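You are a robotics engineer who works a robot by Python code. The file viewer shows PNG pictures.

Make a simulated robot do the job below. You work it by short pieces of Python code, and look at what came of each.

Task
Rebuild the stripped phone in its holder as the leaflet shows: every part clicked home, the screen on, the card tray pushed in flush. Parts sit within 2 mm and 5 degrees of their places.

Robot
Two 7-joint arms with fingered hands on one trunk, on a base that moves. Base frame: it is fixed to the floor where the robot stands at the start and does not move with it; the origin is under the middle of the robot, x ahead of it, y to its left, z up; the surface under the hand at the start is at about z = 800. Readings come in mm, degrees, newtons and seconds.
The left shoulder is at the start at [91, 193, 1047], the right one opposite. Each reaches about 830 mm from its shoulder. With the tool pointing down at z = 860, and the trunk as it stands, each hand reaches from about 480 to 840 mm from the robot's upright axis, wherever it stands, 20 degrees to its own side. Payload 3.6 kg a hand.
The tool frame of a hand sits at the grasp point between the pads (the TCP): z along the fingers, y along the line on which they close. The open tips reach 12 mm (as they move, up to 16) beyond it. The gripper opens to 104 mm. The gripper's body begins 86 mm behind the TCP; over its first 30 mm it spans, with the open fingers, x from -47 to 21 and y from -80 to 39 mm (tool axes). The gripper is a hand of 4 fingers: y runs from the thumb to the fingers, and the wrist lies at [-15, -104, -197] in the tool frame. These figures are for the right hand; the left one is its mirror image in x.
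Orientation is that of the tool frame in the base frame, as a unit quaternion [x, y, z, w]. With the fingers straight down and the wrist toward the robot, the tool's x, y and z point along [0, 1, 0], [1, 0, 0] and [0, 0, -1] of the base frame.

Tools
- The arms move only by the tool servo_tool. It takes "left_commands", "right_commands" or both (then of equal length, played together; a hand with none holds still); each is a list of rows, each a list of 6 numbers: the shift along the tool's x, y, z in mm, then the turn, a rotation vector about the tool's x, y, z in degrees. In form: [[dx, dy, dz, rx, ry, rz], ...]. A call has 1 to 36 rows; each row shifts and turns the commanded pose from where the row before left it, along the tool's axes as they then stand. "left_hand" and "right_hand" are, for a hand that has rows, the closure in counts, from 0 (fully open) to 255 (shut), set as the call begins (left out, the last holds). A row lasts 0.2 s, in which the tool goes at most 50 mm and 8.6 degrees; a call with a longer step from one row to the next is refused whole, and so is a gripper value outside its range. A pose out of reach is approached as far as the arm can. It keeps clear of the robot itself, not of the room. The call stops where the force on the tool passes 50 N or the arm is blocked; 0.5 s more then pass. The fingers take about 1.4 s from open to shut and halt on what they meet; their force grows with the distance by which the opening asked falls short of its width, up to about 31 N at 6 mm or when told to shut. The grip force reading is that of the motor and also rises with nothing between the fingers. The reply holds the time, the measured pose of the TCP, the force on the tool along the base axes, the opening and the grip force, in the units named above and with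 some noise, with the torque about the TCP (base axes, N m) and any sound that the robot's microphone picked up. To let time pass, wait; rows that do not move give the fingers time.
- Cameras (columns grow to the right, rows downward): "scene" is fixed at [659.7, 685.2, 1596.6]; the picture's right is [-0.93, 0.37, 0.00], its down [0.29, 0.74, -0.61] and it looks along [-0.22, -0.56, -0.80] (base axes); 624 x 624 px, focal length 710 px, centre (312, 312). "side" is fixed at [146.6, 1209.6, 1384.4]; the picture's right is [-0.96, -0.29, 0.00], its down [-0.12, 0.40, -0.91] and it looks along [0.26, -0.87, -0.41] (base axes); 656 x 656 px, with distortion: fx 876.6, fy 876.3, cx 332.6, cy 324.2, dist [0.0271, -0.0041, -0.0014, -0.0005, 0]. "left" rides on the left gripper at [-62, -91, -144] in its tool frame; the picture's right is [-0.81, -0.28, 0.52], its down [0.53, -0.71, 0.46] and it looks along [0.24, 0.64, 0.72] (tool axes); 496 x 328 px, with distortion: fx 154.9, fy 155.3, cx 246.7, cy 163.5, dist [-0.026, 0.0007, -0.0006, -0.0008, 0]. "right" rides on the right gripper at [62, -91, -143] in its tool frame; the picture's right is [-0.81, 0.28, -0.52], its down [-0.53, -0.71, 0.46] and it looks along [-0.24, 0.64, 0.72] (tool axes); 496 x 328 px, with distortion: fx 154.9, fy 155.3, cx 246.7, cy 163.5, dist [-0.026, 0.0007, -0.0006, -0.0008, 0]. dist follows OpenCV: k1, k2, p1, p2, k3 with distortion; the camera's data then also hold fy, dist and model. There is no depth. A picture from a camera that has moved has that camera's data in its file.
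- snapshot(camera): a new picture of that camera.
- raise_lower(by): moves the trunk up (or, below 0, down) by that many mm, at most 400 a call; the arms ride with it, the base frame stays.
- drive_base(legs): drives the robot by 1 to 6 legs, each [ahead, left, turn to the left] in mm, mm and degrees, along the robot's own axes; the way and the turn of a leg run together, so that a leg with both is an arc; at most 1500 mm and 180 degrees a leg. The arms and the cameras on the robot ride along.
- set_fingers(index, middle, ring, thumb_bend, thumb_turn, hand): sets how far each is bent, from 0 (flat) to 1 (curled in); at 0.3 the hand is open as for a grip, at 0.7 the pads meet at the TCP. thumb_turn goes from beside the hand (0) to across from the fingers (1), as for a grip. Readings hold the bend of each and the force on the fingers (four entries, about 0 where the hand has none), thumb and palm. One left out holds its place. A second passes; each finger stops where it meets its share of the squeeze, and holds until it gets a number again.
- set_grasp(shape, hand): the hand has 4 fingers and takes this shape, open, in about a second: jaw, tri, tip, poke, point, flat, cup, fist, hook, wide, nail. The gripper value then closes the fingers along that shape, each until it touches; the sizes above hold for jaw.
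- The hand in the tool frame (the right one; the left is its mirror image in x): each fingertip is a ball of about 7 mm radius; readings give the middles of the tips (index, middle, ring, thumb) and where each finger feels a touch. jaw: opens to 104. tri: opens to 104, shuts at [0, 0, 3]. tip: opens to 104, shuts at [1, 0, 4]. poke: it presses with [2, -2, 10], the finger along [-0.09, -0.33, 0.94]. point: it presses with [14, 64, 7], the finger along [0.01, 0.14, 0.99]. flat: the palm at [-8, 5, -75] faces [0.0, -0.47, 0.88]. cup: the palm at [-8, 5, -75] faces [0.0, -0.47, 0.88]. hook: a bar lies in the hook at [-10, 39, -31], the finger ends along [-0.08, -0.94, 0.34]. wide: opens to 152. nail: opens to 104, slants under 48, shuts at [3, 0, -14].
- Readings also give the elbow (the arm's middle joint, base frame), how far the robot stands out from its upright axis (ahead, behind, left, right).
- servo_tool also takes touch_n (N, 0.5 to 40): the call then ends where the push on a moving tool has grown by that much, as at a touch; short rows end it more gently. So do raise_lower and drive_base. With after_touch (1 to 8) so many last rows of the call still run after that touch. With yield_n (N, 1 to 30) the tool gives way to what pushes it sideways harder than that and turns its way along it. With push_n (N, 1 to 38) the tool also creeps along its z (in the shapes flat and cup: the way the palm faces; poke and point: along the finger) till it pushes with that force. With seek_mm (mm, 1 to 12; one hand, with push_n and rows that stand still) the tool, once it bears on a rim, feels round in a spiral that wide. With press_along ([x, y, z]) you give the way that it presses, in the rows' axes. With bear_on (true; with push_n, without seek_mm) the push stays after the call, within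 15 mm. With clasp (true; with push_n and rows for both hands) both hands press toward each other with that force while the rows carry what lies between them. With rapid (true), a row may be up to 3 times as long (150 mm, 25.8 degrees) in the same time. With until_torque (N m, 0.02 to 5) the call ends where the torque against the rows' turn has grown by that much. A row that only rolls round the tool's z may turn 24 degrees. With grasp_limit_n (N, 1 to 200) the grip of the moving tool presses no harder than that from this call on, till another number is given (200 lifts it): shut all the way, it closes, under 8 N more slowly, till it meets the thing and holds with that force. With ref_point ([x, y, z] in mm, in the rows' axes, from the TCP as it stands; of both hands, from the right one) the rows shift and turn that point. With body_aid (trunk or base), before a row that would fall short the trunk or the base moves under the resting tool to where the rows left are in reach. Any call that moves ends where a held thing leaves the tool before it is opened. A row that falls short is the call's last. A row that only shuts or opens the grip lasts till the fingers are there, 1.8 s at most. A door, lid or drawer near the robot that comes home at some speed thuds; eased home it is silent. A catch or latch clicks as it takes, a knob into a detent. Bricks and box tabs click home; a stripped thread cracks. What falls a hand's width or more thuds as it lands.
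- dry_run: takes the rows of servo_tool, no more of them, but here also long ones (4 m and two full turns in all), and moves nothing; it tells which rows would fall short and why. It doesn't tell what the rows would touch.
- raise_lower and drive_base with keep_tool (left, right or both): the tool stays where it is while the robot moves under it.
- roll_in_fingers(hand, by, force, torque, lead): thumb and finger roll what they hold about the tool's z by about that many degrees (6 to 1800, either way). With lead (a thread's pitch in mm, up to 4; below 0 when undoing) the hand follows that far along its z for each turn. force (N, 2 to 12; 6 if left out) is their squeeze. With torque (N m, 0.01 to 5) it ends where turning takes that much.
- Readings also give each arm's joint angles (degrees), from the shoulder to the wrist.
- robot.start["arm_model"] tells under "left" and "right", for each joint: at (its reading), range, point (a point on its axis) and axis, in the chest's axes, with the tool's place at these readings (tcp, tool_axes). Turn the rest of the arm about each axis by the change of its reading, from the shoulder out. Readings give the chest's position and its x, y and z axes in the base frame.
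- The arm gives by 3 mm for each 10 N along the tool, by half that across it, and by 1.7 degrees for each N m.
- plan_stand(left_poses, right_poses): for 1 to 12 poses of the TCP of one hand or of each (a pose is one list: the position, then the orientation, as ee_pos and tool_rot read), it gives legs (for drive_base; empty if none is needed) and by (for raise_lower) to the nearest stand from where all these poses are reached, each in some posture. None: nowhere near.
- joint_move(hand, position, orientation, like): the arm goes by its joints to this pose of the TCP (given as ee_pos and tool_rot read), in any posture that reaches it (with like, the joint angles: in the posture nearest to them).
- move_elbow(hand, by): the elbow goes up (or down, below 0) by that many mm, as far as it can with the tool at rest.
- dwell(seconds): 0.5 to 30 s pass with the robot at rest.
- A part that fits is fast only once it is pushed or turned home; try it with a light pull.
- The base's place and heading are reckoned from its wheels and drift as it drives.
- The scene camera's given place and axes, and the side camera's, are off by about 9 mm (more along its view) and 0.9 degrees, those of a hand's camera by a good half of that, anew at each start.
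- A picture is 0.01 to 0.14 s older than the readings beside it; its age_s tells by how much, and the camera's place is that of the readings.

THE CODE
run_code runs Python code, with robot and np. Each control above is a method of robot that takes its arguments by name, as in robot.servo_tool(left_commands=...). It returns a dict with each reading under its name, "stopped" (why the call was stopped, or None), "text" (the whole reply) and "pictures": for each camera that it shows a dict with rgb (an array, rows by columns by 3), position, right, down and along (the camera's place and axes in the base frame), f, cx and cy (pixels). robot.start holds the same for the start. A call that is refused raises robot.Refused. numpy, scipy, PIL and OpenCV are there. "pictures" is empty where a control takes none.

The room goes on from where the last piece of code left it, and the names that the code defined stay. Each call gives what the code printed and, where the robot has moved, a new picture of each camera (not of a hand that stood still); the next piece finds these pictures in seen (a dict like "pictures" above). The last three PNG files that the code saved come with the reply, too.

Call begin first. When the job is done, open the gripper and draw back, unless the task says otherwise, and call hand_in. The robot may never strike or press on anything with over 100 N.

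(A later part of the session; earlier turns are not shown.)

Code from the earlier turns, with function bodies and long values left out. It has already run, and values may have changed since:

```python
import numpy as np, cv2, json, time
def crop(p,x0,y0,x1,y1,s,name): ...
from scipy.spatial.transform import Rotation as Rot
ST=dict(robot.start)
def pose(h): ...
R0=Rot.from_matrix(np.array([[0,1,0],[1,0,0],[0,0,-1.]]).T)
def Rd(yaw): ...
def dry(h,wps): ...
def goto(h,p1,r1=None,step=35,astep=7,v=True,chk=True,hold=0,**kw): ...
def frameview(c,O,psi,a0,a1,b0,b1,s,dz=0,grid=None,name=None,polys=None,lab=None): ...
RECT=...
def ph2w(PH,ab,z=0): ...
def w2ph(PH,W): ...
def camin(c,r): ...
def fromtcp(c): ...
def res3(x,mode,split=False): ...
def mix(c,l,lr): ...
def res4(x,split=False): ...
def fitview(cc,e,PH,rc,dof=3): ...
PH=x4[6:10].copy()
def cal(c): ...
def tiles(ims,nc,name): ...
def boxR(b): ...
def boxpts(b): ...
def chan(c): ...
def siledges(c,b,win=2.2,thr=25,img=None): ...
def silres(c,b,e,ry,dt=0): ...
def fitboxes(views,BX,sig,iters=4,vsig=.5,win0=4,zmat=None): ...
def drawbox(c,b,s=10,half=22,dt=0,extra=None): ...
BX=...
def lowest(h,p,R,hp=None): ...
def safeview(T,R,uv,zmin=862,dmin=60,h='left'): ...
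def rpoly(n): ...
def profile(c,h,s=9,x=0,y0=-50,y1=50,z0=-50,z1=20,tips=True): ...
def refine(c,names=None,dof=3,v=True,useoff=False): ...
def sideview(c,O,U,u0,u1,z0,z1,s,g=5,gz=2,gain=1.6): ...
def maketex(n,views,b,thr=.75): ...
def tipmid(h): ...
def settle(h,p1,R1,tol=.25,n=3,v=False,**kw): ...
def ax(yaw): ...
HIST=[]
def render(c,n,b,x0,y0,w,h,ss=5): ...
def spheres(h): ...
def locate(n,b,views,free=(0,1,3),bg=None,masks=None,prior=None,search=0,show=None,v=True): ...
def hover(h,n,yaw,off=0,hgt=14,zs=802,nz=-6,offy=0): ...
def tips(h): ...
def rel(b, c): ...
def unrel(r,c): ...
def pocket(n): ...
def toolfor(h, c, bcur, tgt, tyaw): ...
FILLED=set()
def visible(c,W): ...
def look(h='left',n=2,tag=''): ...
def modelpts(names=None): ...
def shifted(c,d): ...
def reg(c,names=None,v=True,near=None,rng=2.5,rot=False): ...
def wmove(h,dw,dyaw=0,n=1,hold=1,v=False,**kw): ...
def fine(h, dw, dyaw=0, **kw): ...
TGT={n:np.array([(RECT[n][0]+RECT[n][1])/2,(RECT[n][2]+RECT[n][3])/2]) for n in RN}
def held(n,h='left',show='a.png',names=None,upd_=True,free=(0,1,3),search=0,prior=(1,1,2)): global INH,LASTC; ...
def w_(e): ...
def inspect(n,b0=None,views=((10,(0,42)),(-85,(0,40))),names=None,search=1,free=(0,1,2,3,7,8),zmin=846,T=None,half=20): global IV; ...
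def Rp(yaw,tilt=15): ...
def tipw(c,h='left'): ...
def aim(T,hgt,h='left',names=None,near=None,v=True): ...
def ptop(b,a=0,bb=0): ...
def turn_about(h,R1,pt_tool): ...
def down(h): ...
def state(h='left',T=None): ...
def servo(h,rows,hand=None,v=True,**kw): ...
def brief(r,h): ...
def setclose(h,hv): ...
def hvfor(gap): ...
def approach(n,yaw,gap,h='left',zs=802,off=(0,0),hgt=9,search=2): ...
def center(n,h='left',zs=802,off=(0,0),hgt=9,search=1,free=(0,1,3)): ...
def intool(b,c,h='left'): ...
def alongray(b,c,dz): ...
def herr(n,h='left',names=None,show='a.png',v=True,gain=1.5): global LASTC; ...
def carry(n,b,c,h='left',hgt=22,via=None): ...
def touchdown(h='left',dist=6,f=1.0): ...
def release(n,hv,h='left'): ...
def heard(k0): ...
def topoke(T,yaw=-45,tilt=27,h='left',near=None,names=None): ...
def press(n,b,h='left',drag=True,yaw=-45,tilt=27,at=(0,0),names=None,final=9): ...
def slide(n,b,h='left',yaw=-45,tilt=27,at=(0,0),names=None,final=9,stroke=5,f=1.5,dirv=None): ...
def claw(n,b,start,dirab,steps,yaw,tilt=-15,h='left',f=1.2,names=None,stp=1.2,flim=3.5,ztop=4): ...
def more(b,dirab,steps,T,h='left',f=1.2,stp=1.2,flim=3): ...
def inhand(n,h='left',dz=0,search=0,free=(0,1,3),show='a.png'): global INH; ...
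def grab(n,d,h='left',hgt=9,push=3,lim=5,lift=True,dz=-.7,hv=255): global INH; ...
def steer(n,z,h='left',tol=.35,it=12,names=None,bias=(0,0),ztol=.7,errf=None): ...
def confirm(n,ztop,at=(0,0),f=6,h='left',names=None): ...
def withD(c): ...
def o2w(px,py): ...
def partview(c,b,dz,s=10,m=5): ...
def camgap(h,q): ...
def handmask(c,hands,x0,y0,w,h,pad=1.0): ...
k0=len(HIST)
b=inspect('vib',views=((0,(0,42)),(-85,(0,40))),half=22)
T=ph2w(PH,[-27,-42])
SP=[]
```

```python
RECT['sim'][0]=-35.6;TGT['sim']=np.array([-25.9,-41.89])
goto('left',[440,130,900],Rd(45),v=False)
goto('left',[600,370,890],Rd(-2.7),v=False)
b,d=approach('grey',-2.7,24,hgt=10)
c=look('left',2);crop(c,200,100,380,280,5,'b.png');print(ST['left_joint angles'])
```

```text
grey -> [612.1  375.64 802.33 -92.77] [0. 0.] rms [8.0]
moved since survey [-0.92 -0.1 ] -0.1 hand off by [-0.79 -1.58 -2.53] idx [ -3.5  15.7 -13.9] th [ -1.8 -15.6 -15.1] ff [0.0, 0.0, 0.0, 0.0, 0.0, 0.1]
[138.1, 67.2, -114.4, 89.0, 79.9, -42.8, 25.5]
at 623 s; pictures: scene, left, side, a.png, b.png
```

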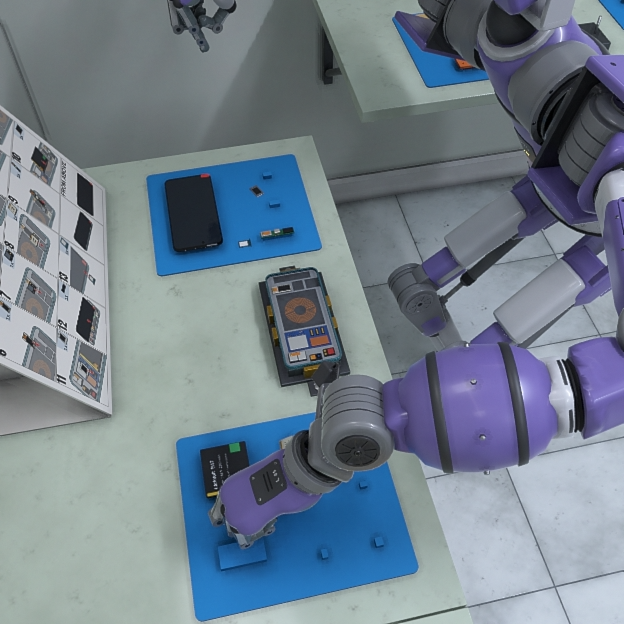

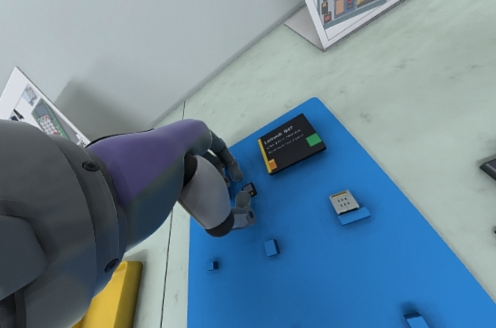

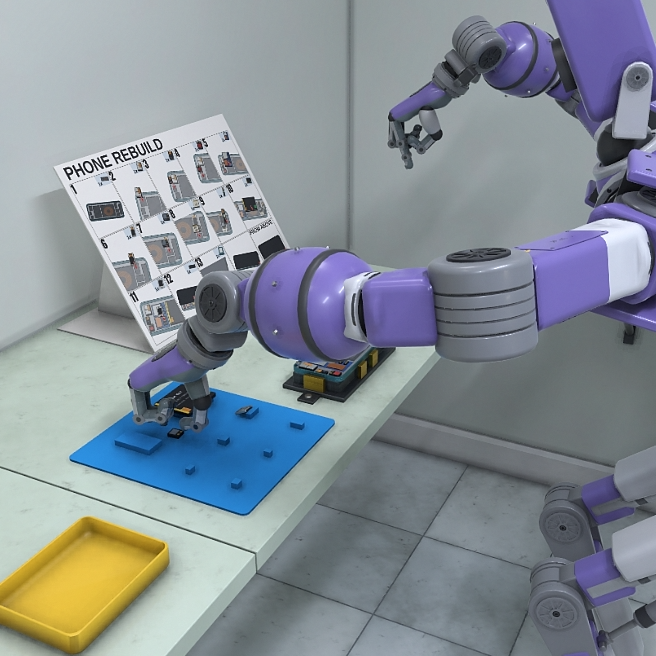

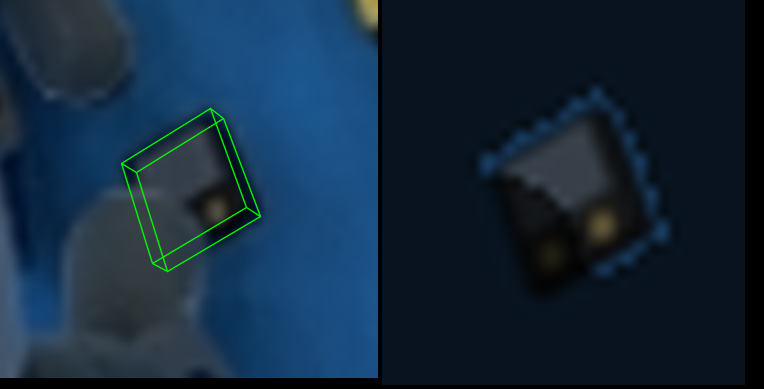

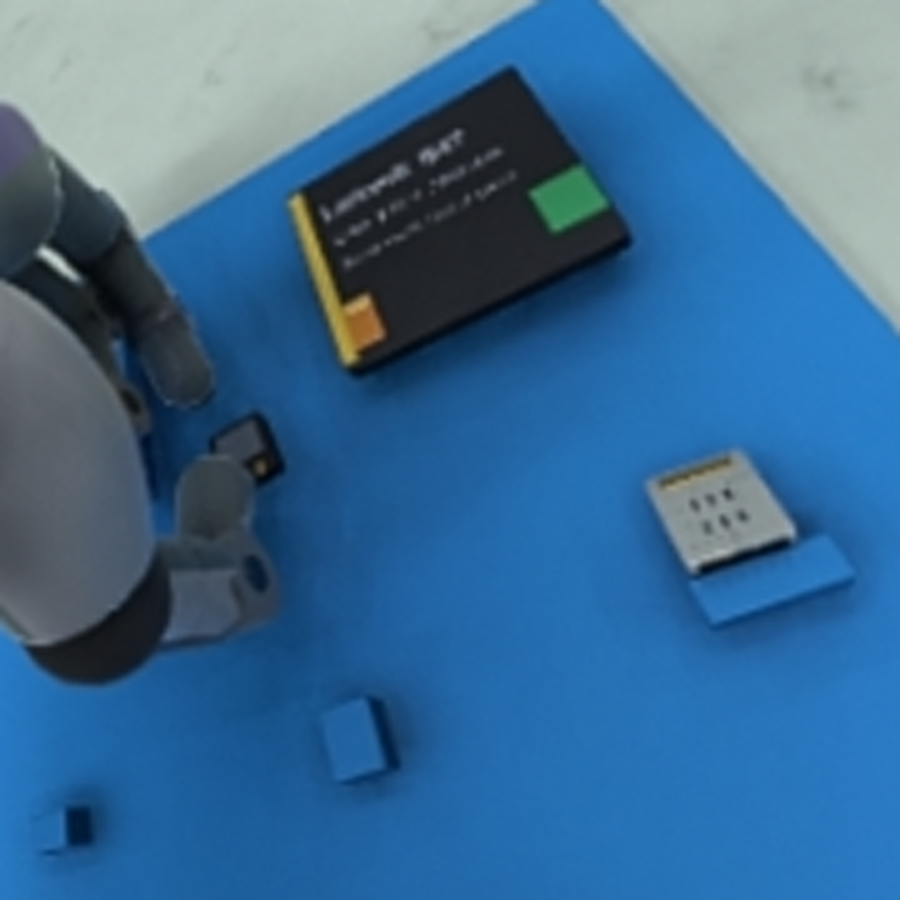

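```python
BX['grey']=b.copy()
d=d+pose('left')[1].apply([1.2,0,0])
b,c=grab('grey',d,hgt=10,lim=4.5)
hy=(pose('left')[1]*R0.inv()).as_euler('ZYX',degrees=True)[0];ims=[]
def hypo(n,b,c,rel0,frs=((0,1,3),(0,1,7),(0,1,8),(0,1,3,7),(0,1,7,8),(0,1,3,7,8)),half=16,h='left'):
    hy=(pose(h)[1]*R0.inv()).as_euler('ZYX',degrees=True)[0];ims=[];out=[]
    for fr in frs:
        b0=b.copy();b0[3]=hy+rel0;b0[7:]=0
        bb=locate(n,b0,[c],bg=True,masks=[c['occ']],free=fr,v=False);bb=locate(n,bb,[c],bg=True,masks=[c['occ']],free=fr)
        print('   ',fr,intool(bb,c,h),round(bb[3]-hy,1));cc=dict(c);cc['rgb']=np.clip(c['rgbf']*1.6,0,255).astype(np.uint8);ims.append(drawbox(cc,bb,int(224/half),half));out.append(bb)
    tiles(ims,3,'c.png');return out
HB=hypo('grey',b,c,-90.5)
```

```text
t=626.9 pos=[613.4, 378.2, 796.4] F=[0.7, -1.0, 3.2] w=16.8 gf=0.0 meanF=[-0.21, 0.34, 2.38] | left_touch: [[-5.8, 13.5, -5.9], None, None, None]
idx [ -2.5  14.  -13.9] th [ -3.1 -16.8 -14.8] ff [3.3, 0.1, 0.0, 0.0, 0.0, 0.0]
grey -> [612.78 374.99 802.33 -93.44] [0. 0.] rms [7.2]
part in tool [-2.89 -0.68 -6.32]
t=628.3 pos=[613.8, 378.5, 796.8] F=[1.9, 0.7, 3.2] w=11.2 gf=4.2 meanF=[1.83, 0.51, 3.36] | left_touch: [[-2.5, 9.4, -7.8], None, None, [-0.6, -8.9, -8.9]]
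idx [ -3.4  12.7 -13.3] th [ -2.2 -13.  -14.8] ff [5.8, 0.0, 0.0, 0.0, 3.4, 0.0]
grey -> [612.8  374.64 802.33 -95.5 ] [0. 0.] rms [6.5]
part in tool [-3.6  -1.15 -6.01]
t=629.5 pos=[611.8, 378.0, 823.3] F=[-0.4, -0.3, 0.5] w=11.0 gf=4.4 | left_touch: [[0.2, 7.0, -7.9], None, None, [0.3, -9.4, -8.2]]
idx [ -2.8  11.8 -13.3] th [ -2.2 -13.  -14.8] ff [3.3, 0.0, 0.0, 0.0, 3.3, 0.1]
grey -> [611.16 374.92 828.12 -94.45] [ 0.09 -0.24] rms [11.5]
in hand [-3.2  -1.46 -5.34] yaw rel -91.7 tips mid [ -2.5   -0.6  -14.05]
grey -> [611.21 374.93 828.12 -94.71] [0. 0.] rms [11.4]
    (0, 1, 3) [-3.18 -1.42 -5.34] -92.0
grey -> [612.32 375.66 828.12 -93.25] [20.3  0. ] rms [9.1]
    (0, 1, 7) [-2.4  -0.34 -5.34] -90.5
grey -> [611.05 375.01 828.12 -93.25] [ 0.   -0.34] rms [11.8]
    (0, 1, 8) [-3.1  -1.58 -5.34] -90.5
grey -> [613.6  376.56 828.12 -93.19] [39.89  0.  ] rms [6.5]
    (0, 1, 3, 7) [-1.43  0.89 -5.35] -90.4
grey -> [612.38 375.76 828.12 -93.25] [21.58 -1.02] rms [8.9]
    (0, 1, 7, 8) [-2.3  -0.29 -5.34] -90.5
grey -> [612.4  375.75 828.12 -93.89] [21.38 -1.67] rms [8.7]
    (0, 1, 3, 7, 8) [-2.31 -0.27 -5.34] -91.1
at 629 s; pictures: scene, left, side, a.png, c.png
```

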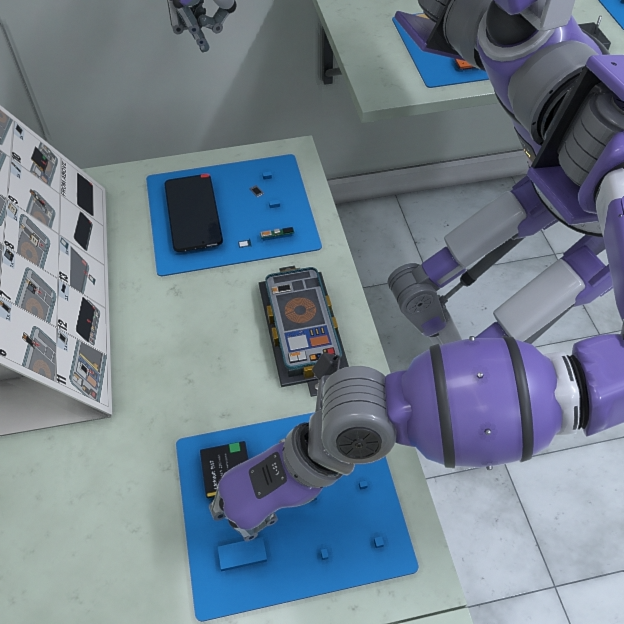

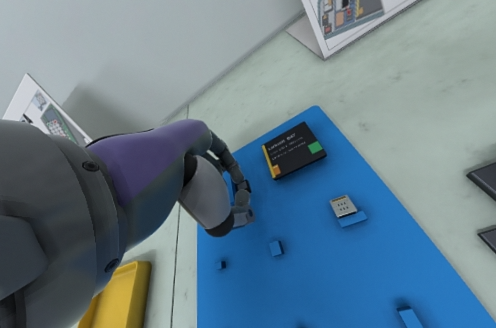

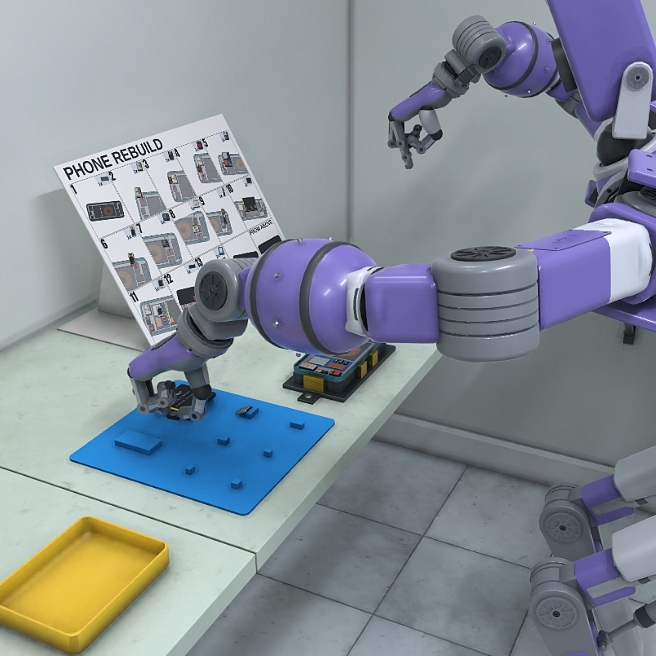

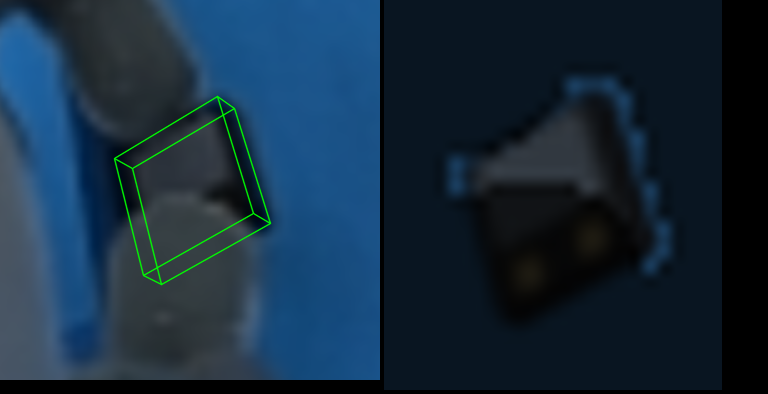

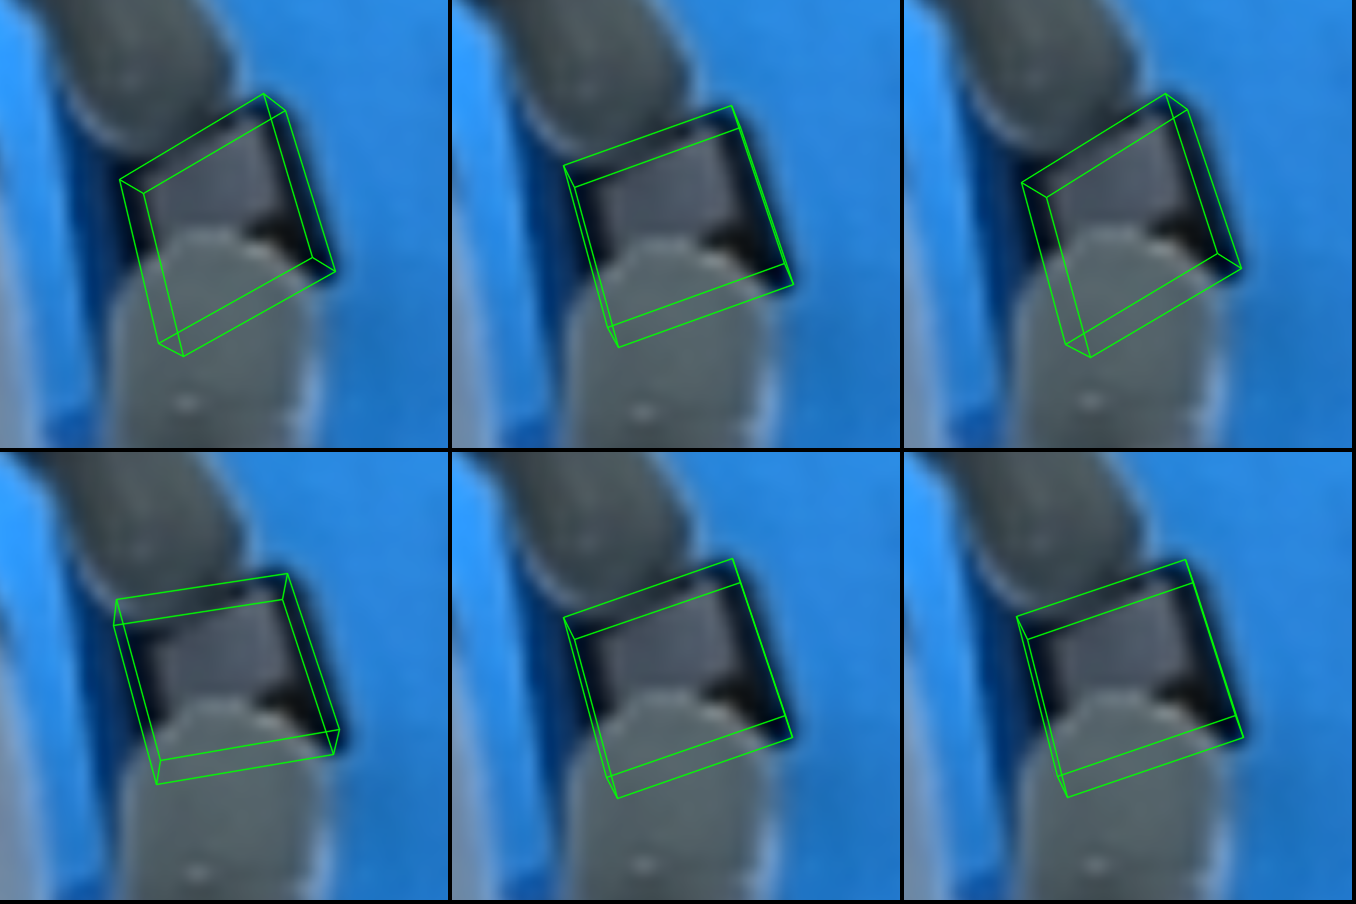

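```python
p=pose('left')[0];goto('left',[p[0],p[1],850],v=False,step=20)
goto('left',[520,325,840],Rd(81),step=20,astep=5,v=False,hold=1)
b,c=inhand('grey',show='b.png')
HB=hypo('grey',b,c,-91)
```

```text
grey -> [524.77 323.94 844.04 -11.47] [-0.14  0.19] rms [8.9]
in hand [-3.56 -1.85 -5.3 ] yaw rel -92.4 tips mid [ -2.5   -0.6  -14.05]
grey -> [524.77 323.93 844.04 -11.43] [0. 0.] rms [9.0]
    (0, 1, 3) [-3.56 -1.86 -5.3 ] -92.4
grey -> [524.68 324.   844.04 -10.06] [3.2 0. ] rms [9.0]
    (0, 1, 7) [-3.46 -1.8  -5.3 ] -91.0
grey -> [524.75 323.87 844.04 -10.06] [ 0.   -0.14] rms [9.2]
    (0, 1, 8) [-3.54 -1.92 -5.3 ] -91.0
grey -> [524.71 324.01 844.04 -11.18] [2.02 0.  ] rms [8.9]
    (0, 1, 3, 7) [-3.49 -1.79 -5.3 ] -92.1
grey -> [524.67 324.06 844.04 -10.06] [ 3.58 -0.74] rms [9.0]
    (0, 1, 7, 8) [-3.44 -1.75 -5.3 ] -91.0
grey -> [524.72 324.01 844.04 -11.51] [1.95 1.02] rms [8.8]
    (0, 1, 3, 7, 8) [-3.49 -1.79 -5.3 ] -92.5
at 634 s; pictures: scene, left, side, b.png, c.png
```

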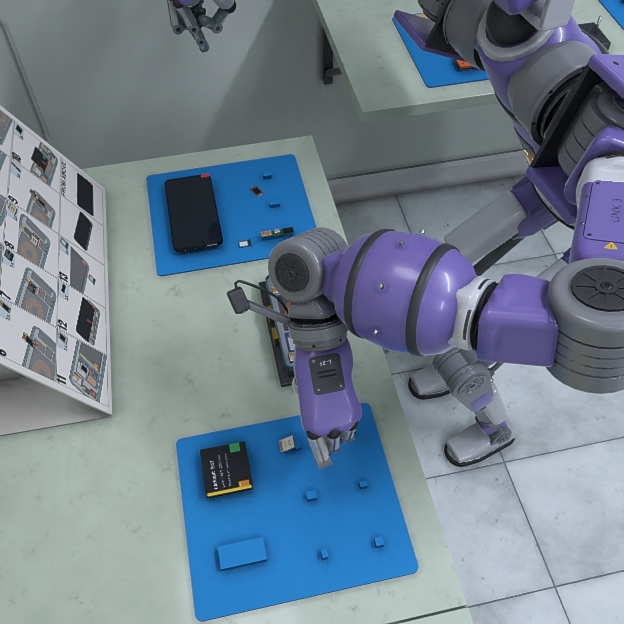

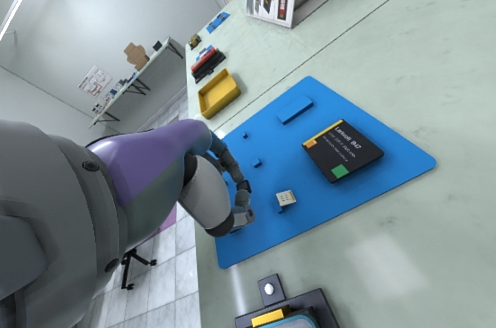

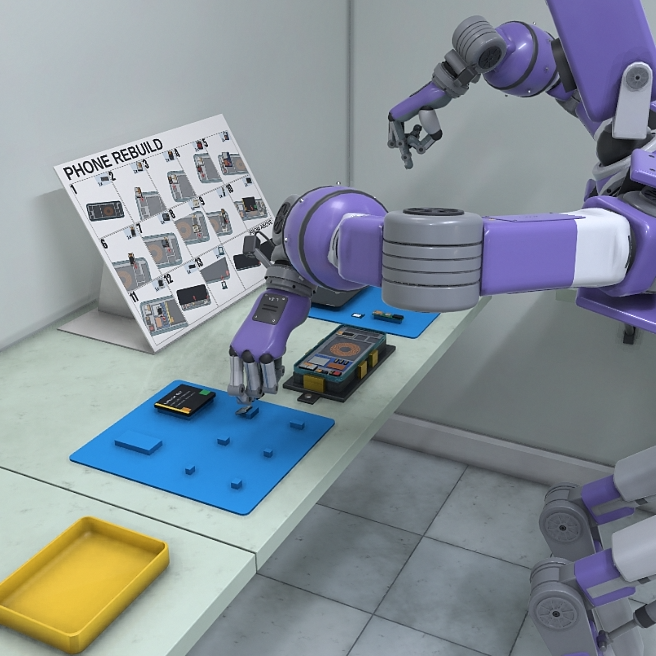

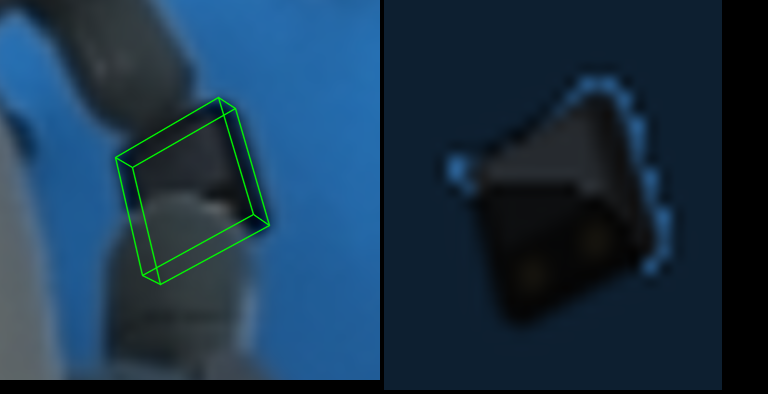

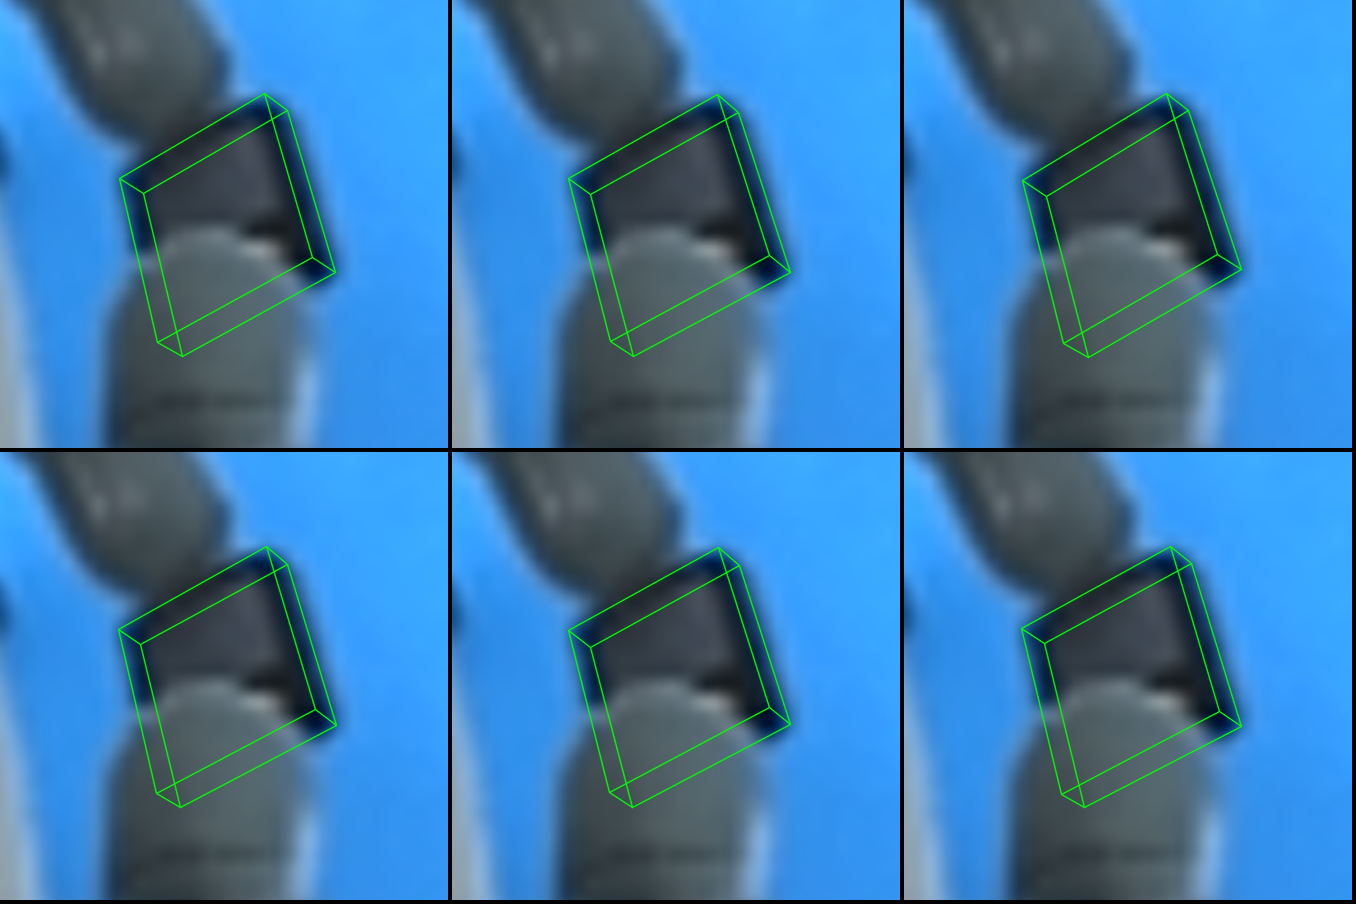

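```python
b=alongray(HB[3],c,-.4);b[3]+=.3;INH=rel(b,c)
carry('grey',b,c,hgt=14)
e,ey,b=steer('grey',6,it=2,bias=(0,.2))
e,ey,b=steer('grey',1.5,it=10,bias=(0.1,.2),tol=.3)
touchdown('left',3.6,1.0)
e,ey,b=herr('grey',gain=2)
```

```text
to [451.72  89.68 835.44] [82.81 -0.37 -0.32]
t=638.2 pos=[452.1, 89.8, 836.7] F=[0.3, -0.1, -0.7] w=10.5 gf=4.4 | left_touch: [[-0.2, 7.2, -8.7], None, None, [0.6, -8.8, -6.5]]
idx [ -2.8  11.8 -13.3] th [ -3.4 -15.1 -15.5] ff [3.4, 0.1, 0.0, 0.0, 3.4, 0.1]
steer [[-0.1, 0.1, 9.5], [-0.2, 0.1, 0.1]] final [-0.25  0.28  6.13] -0.06
steer [[-0.3, 0.1, 4.6], [-0.3, 0.1, 0.6]] final [-0.2   0.28  2.07] -0.25
t=640.8 pos=[451.9, 89.2, 821.0] F=[-0.4, 0.1, 0.8] w=10.3 gf=4.3 STOP: stopped in row 4 (left hand): the force on the tool changed by as much as was asked; the commanded pose now li | left_touch: [[-0.1, 6.7, -7.8], None, None, [0.6, -9.8, -8.0]]
idx [ -2.8  11.8 -13.3] th [ -2.6 -14.7 -14.8] ff [3.5, 0.0, 0.0, 0.1, 3.9, 0.0]
grey err a,b,z [-0.14  0.26  0.84] yaw -0.26 tilt [ 2.2  -0.23]
at 641 s; pictures: scene, left, side, a.png
```

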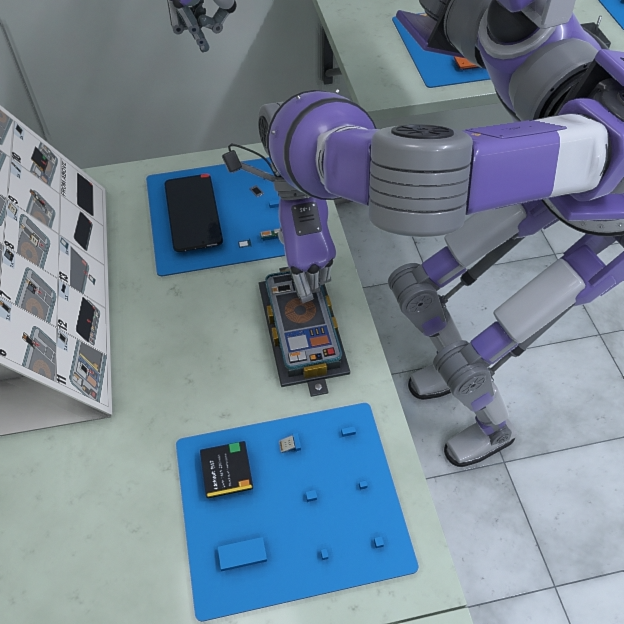

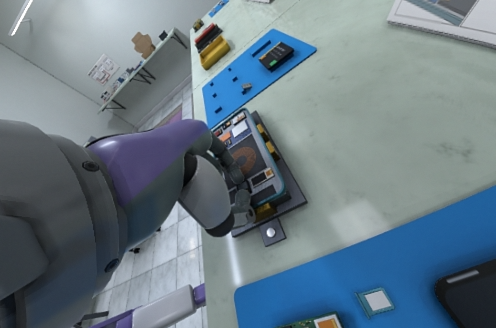

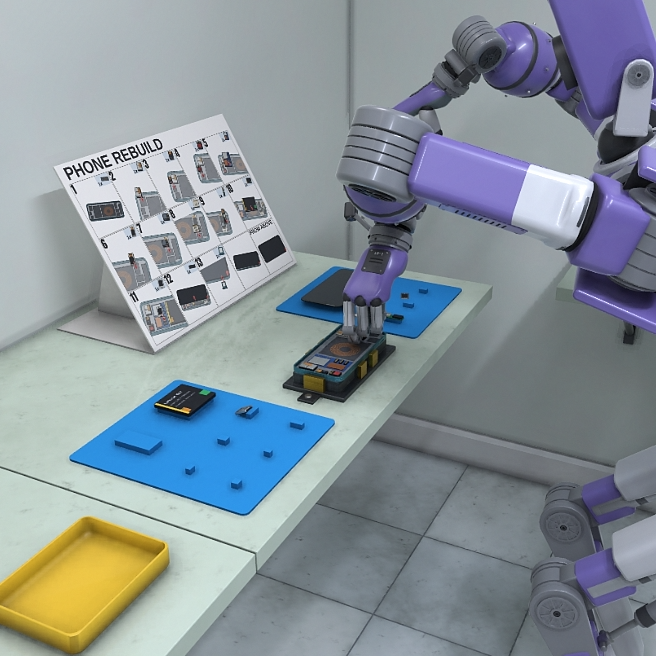

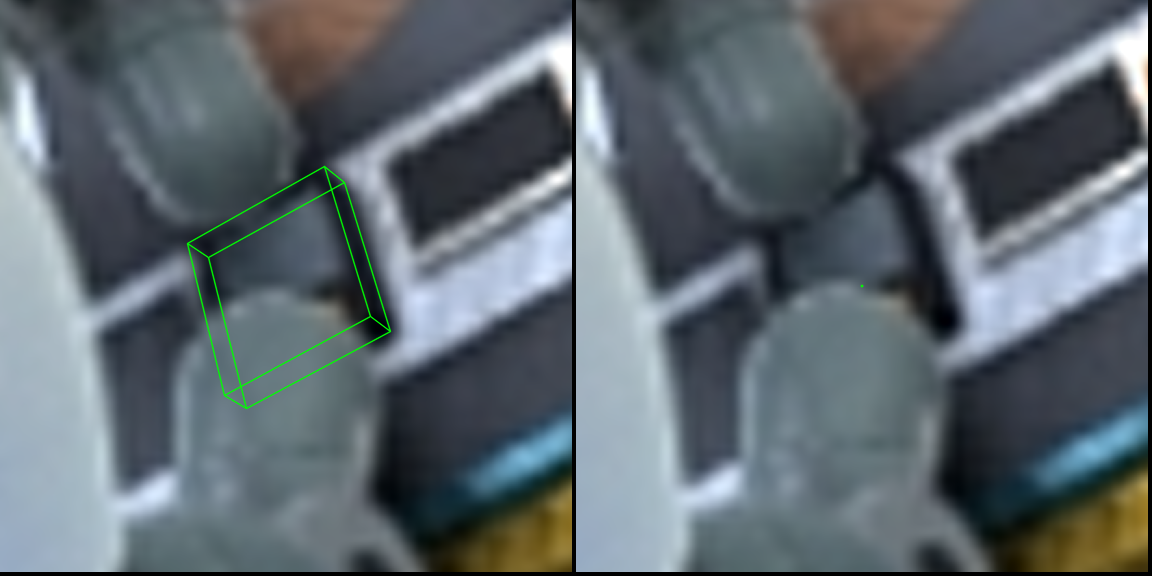

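```python
k0=len(HIST);release('grey',hvfor(23));print(heard(k0));FILLED.add('grey')
b=inspect('grey',views=((0,(0,42)),(-85,(0,40))),half=20)
```

```text
t=642.1 pos=[451.9, 89.4, 821.5] F=[-0.2, 0.6, 1.3] w=15.5 gf=0.1 meanF=[-0.06, 0.23, 0.81] | left_touch: [None, None, None, [-2.4, -26.2, -8.6]]
idx [ -3.3  13.1 -13.1] th [ -1.9 -17.  -14.7] ff [0.0, 0.0, 0.0, 0.0, 2.1, 0.1]
[]
reg n 247 of 247 shift [ 0.63 -0.15  0.7 ] med 0.06
reg n 212 of 214 shift [-0.08 -0.98  0.35] med 0.05
grey in phone: err a,b,z [-0.11  0.2  -0.79] yaw -0.46 pitch,roll [-0.39 -0.39]
at 651 s; pictures: scene, left, side, a.png, b.png
```

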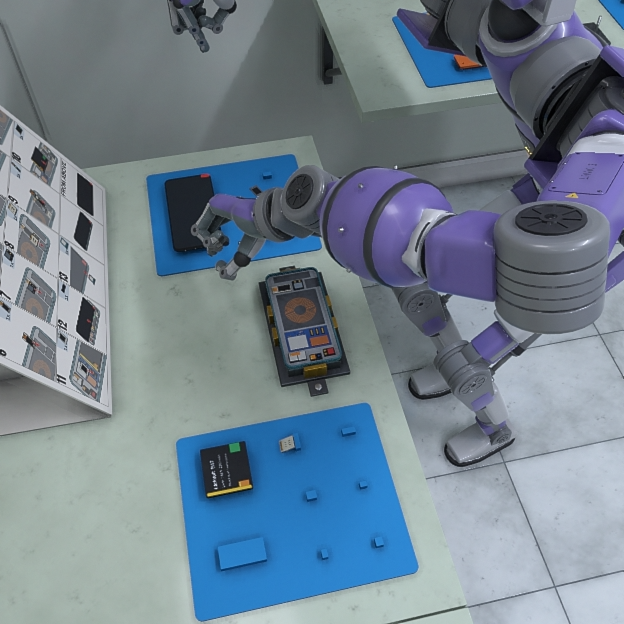

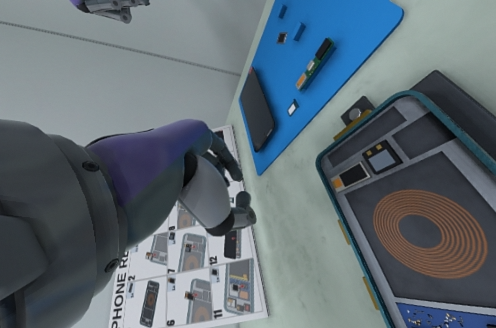

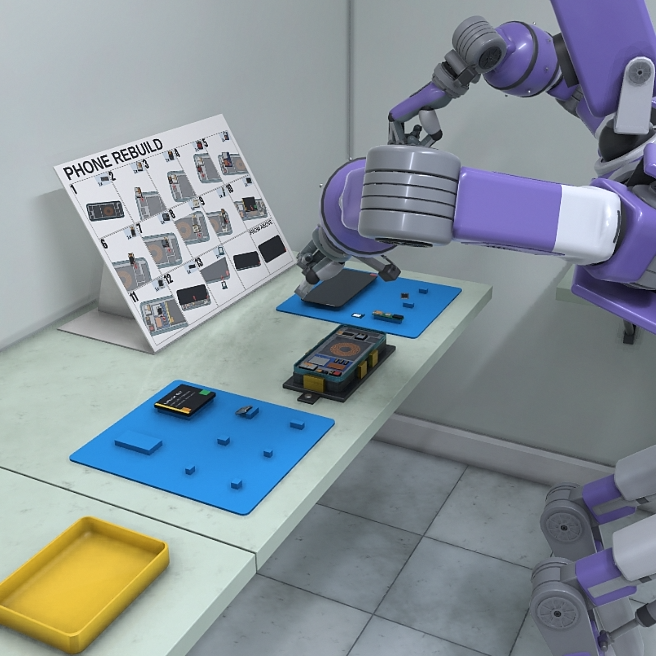

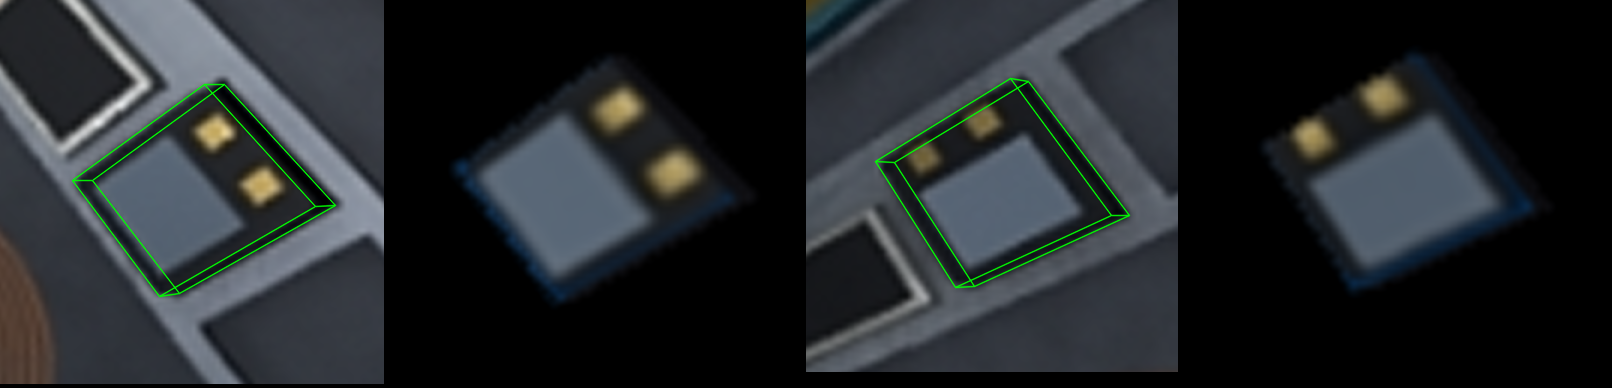

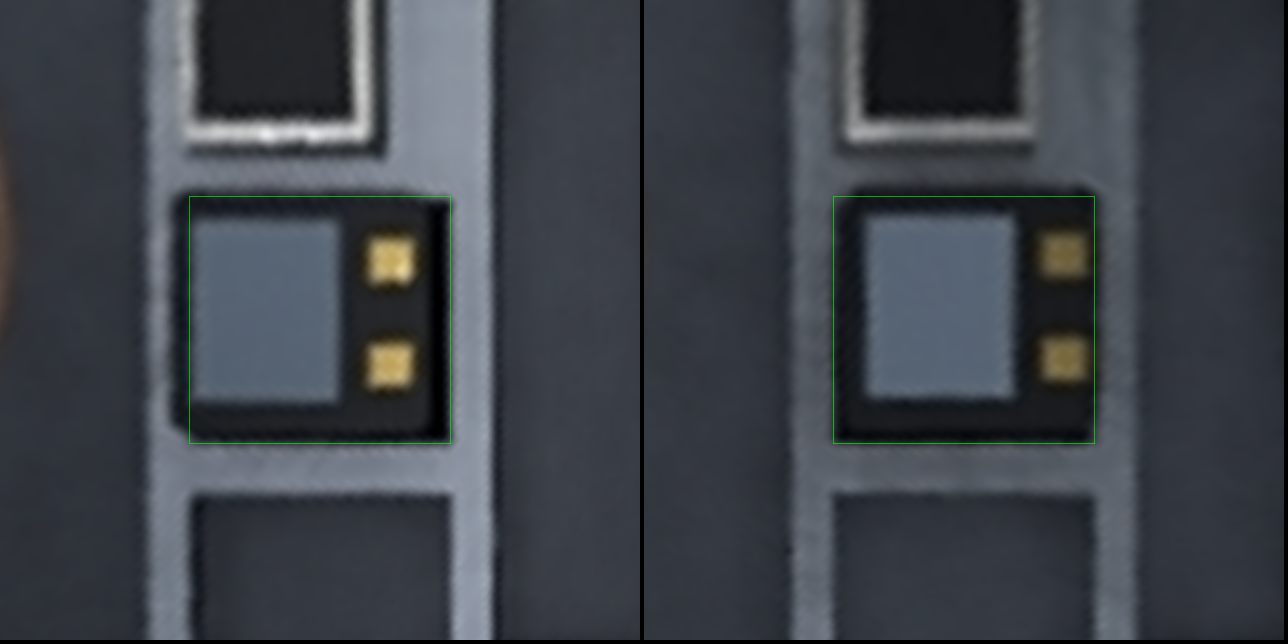

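```python
hh=press('grey',b,drag=False,final=7)
b=inspect('grey',views=((0,(0,42)),(-85,(0,40))),half=20);bgrey=b.copy();IVgrey=list(IV)
```

```text
t=660.1 pos=[453.5, 90.0, 838.5] F=[0.3, 0.8, 1.1] w=0.1 gf=0.0 STOP: stopped in row 9 (left hand): the force on the tool changed by as much as was asked; the commanded pose now li | left_touch: [[-2.6, -1.9, 8.2], None, None, None] | heard: snap
   tip [-0.62 -0.66  0.5 ] F [0.17 0.84 1.1 ] 1.0 [[-2.6, -1.9, 8.2], None, None, None]
t=661.7 pos=[455.1, 90.3, 836.8] F=[-0.2, 1.3, 6.7] w=0.1 gf=0.1 meanF=[-0.51, 1.02, 5.97] | left_touch: [[-4.0, 2.1, 10.0], None, None, None]
HEARD [(660.1, 'snap')]
DRY: left hand would fall short: row 3 (row 3: joint 4 at its end (1 is at the shoulder); short by 10.0 mm and 7.0 degrees; another posture of the arm reaches the last pose; with body_aid the robot looks for a place from which the rows are in reach)
left fingertips at the last pose, as now bent (base frame): [[510.0, 193.0, 867.0], [505.0, 167.0, 911.0], [502.0, 174.0, 928.0], [506.0, 160.0, 897.0]]
Traceback (most recent call last):
  File "code111", line 2, in <module>
    b=inspect('grey',views=((0,(0,42)),(-85,(0,40))),half=20);bgrey=b.copy();IVgrey=list(IV)
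  File "code49", line 8, in inspect
    goto('left',p,R,hold=2,v=False);IV.append(reg(look(n=3),names,near=TGT[n],rot=True))
    ~~~~^^^^^^^^^^^^^^^^^^^^^^^^^^^
  File "code5", line 20, in goto
    print('DRY:',o['text']);raise RuntimeError('unreachable')
                            ^^^^^^^^^^^^^^^^^^^^^^^^^^^^^^^^^
RuntimeError: unreachable
at 663 s; pictures: scene, left, side
```

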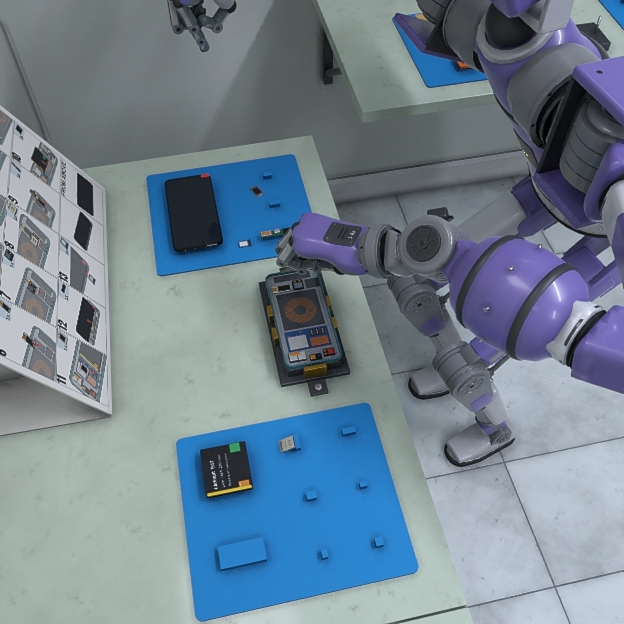

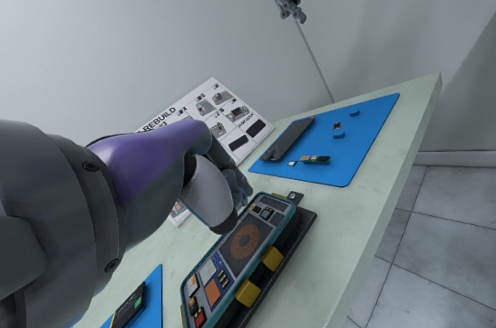

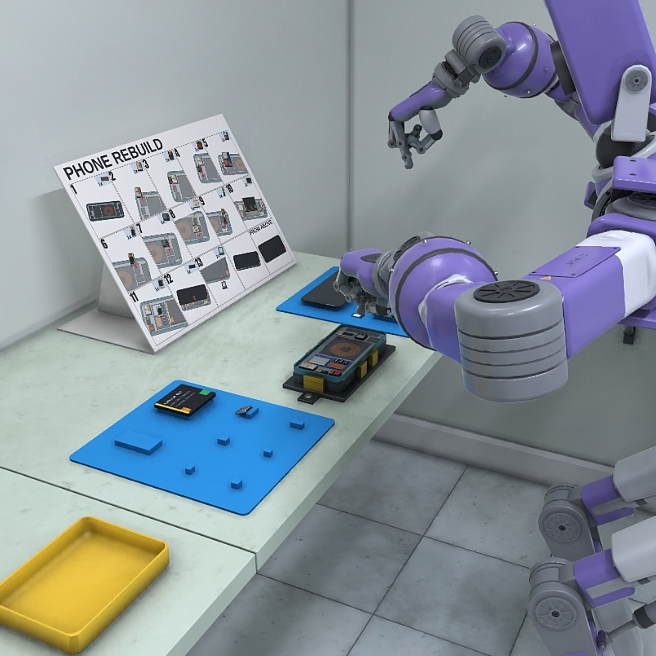

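```python
print(ST['left_joint angles'])
goto('left',[520,110,885],Rp(-45,15),v=False)
goto('left',[520,130,885],Rd(-10),v=False)
b=inspect('grey',views=((0,(0,42)),(-85,(0,40))),half=20);bgrey=b.copy();IVgrey=list(IV)
```

```text
[128.6, 73.9, -104.0, 142.1, 33.5, -29.2, 55.3]
reg n 247 of 247 shift [0.66 0.44 0.46] med 0.06
reg n 214 of 215 shift [ 0.2  -0.53  0.26] med 0.05
grey in phone: err a,b,z [ 0.02 -0.08 -0.73] yaw -0.22 pitch,roll [-0.37 -0.47]
at 671 s; pictures: scene, left, side, a.png, b.png
```

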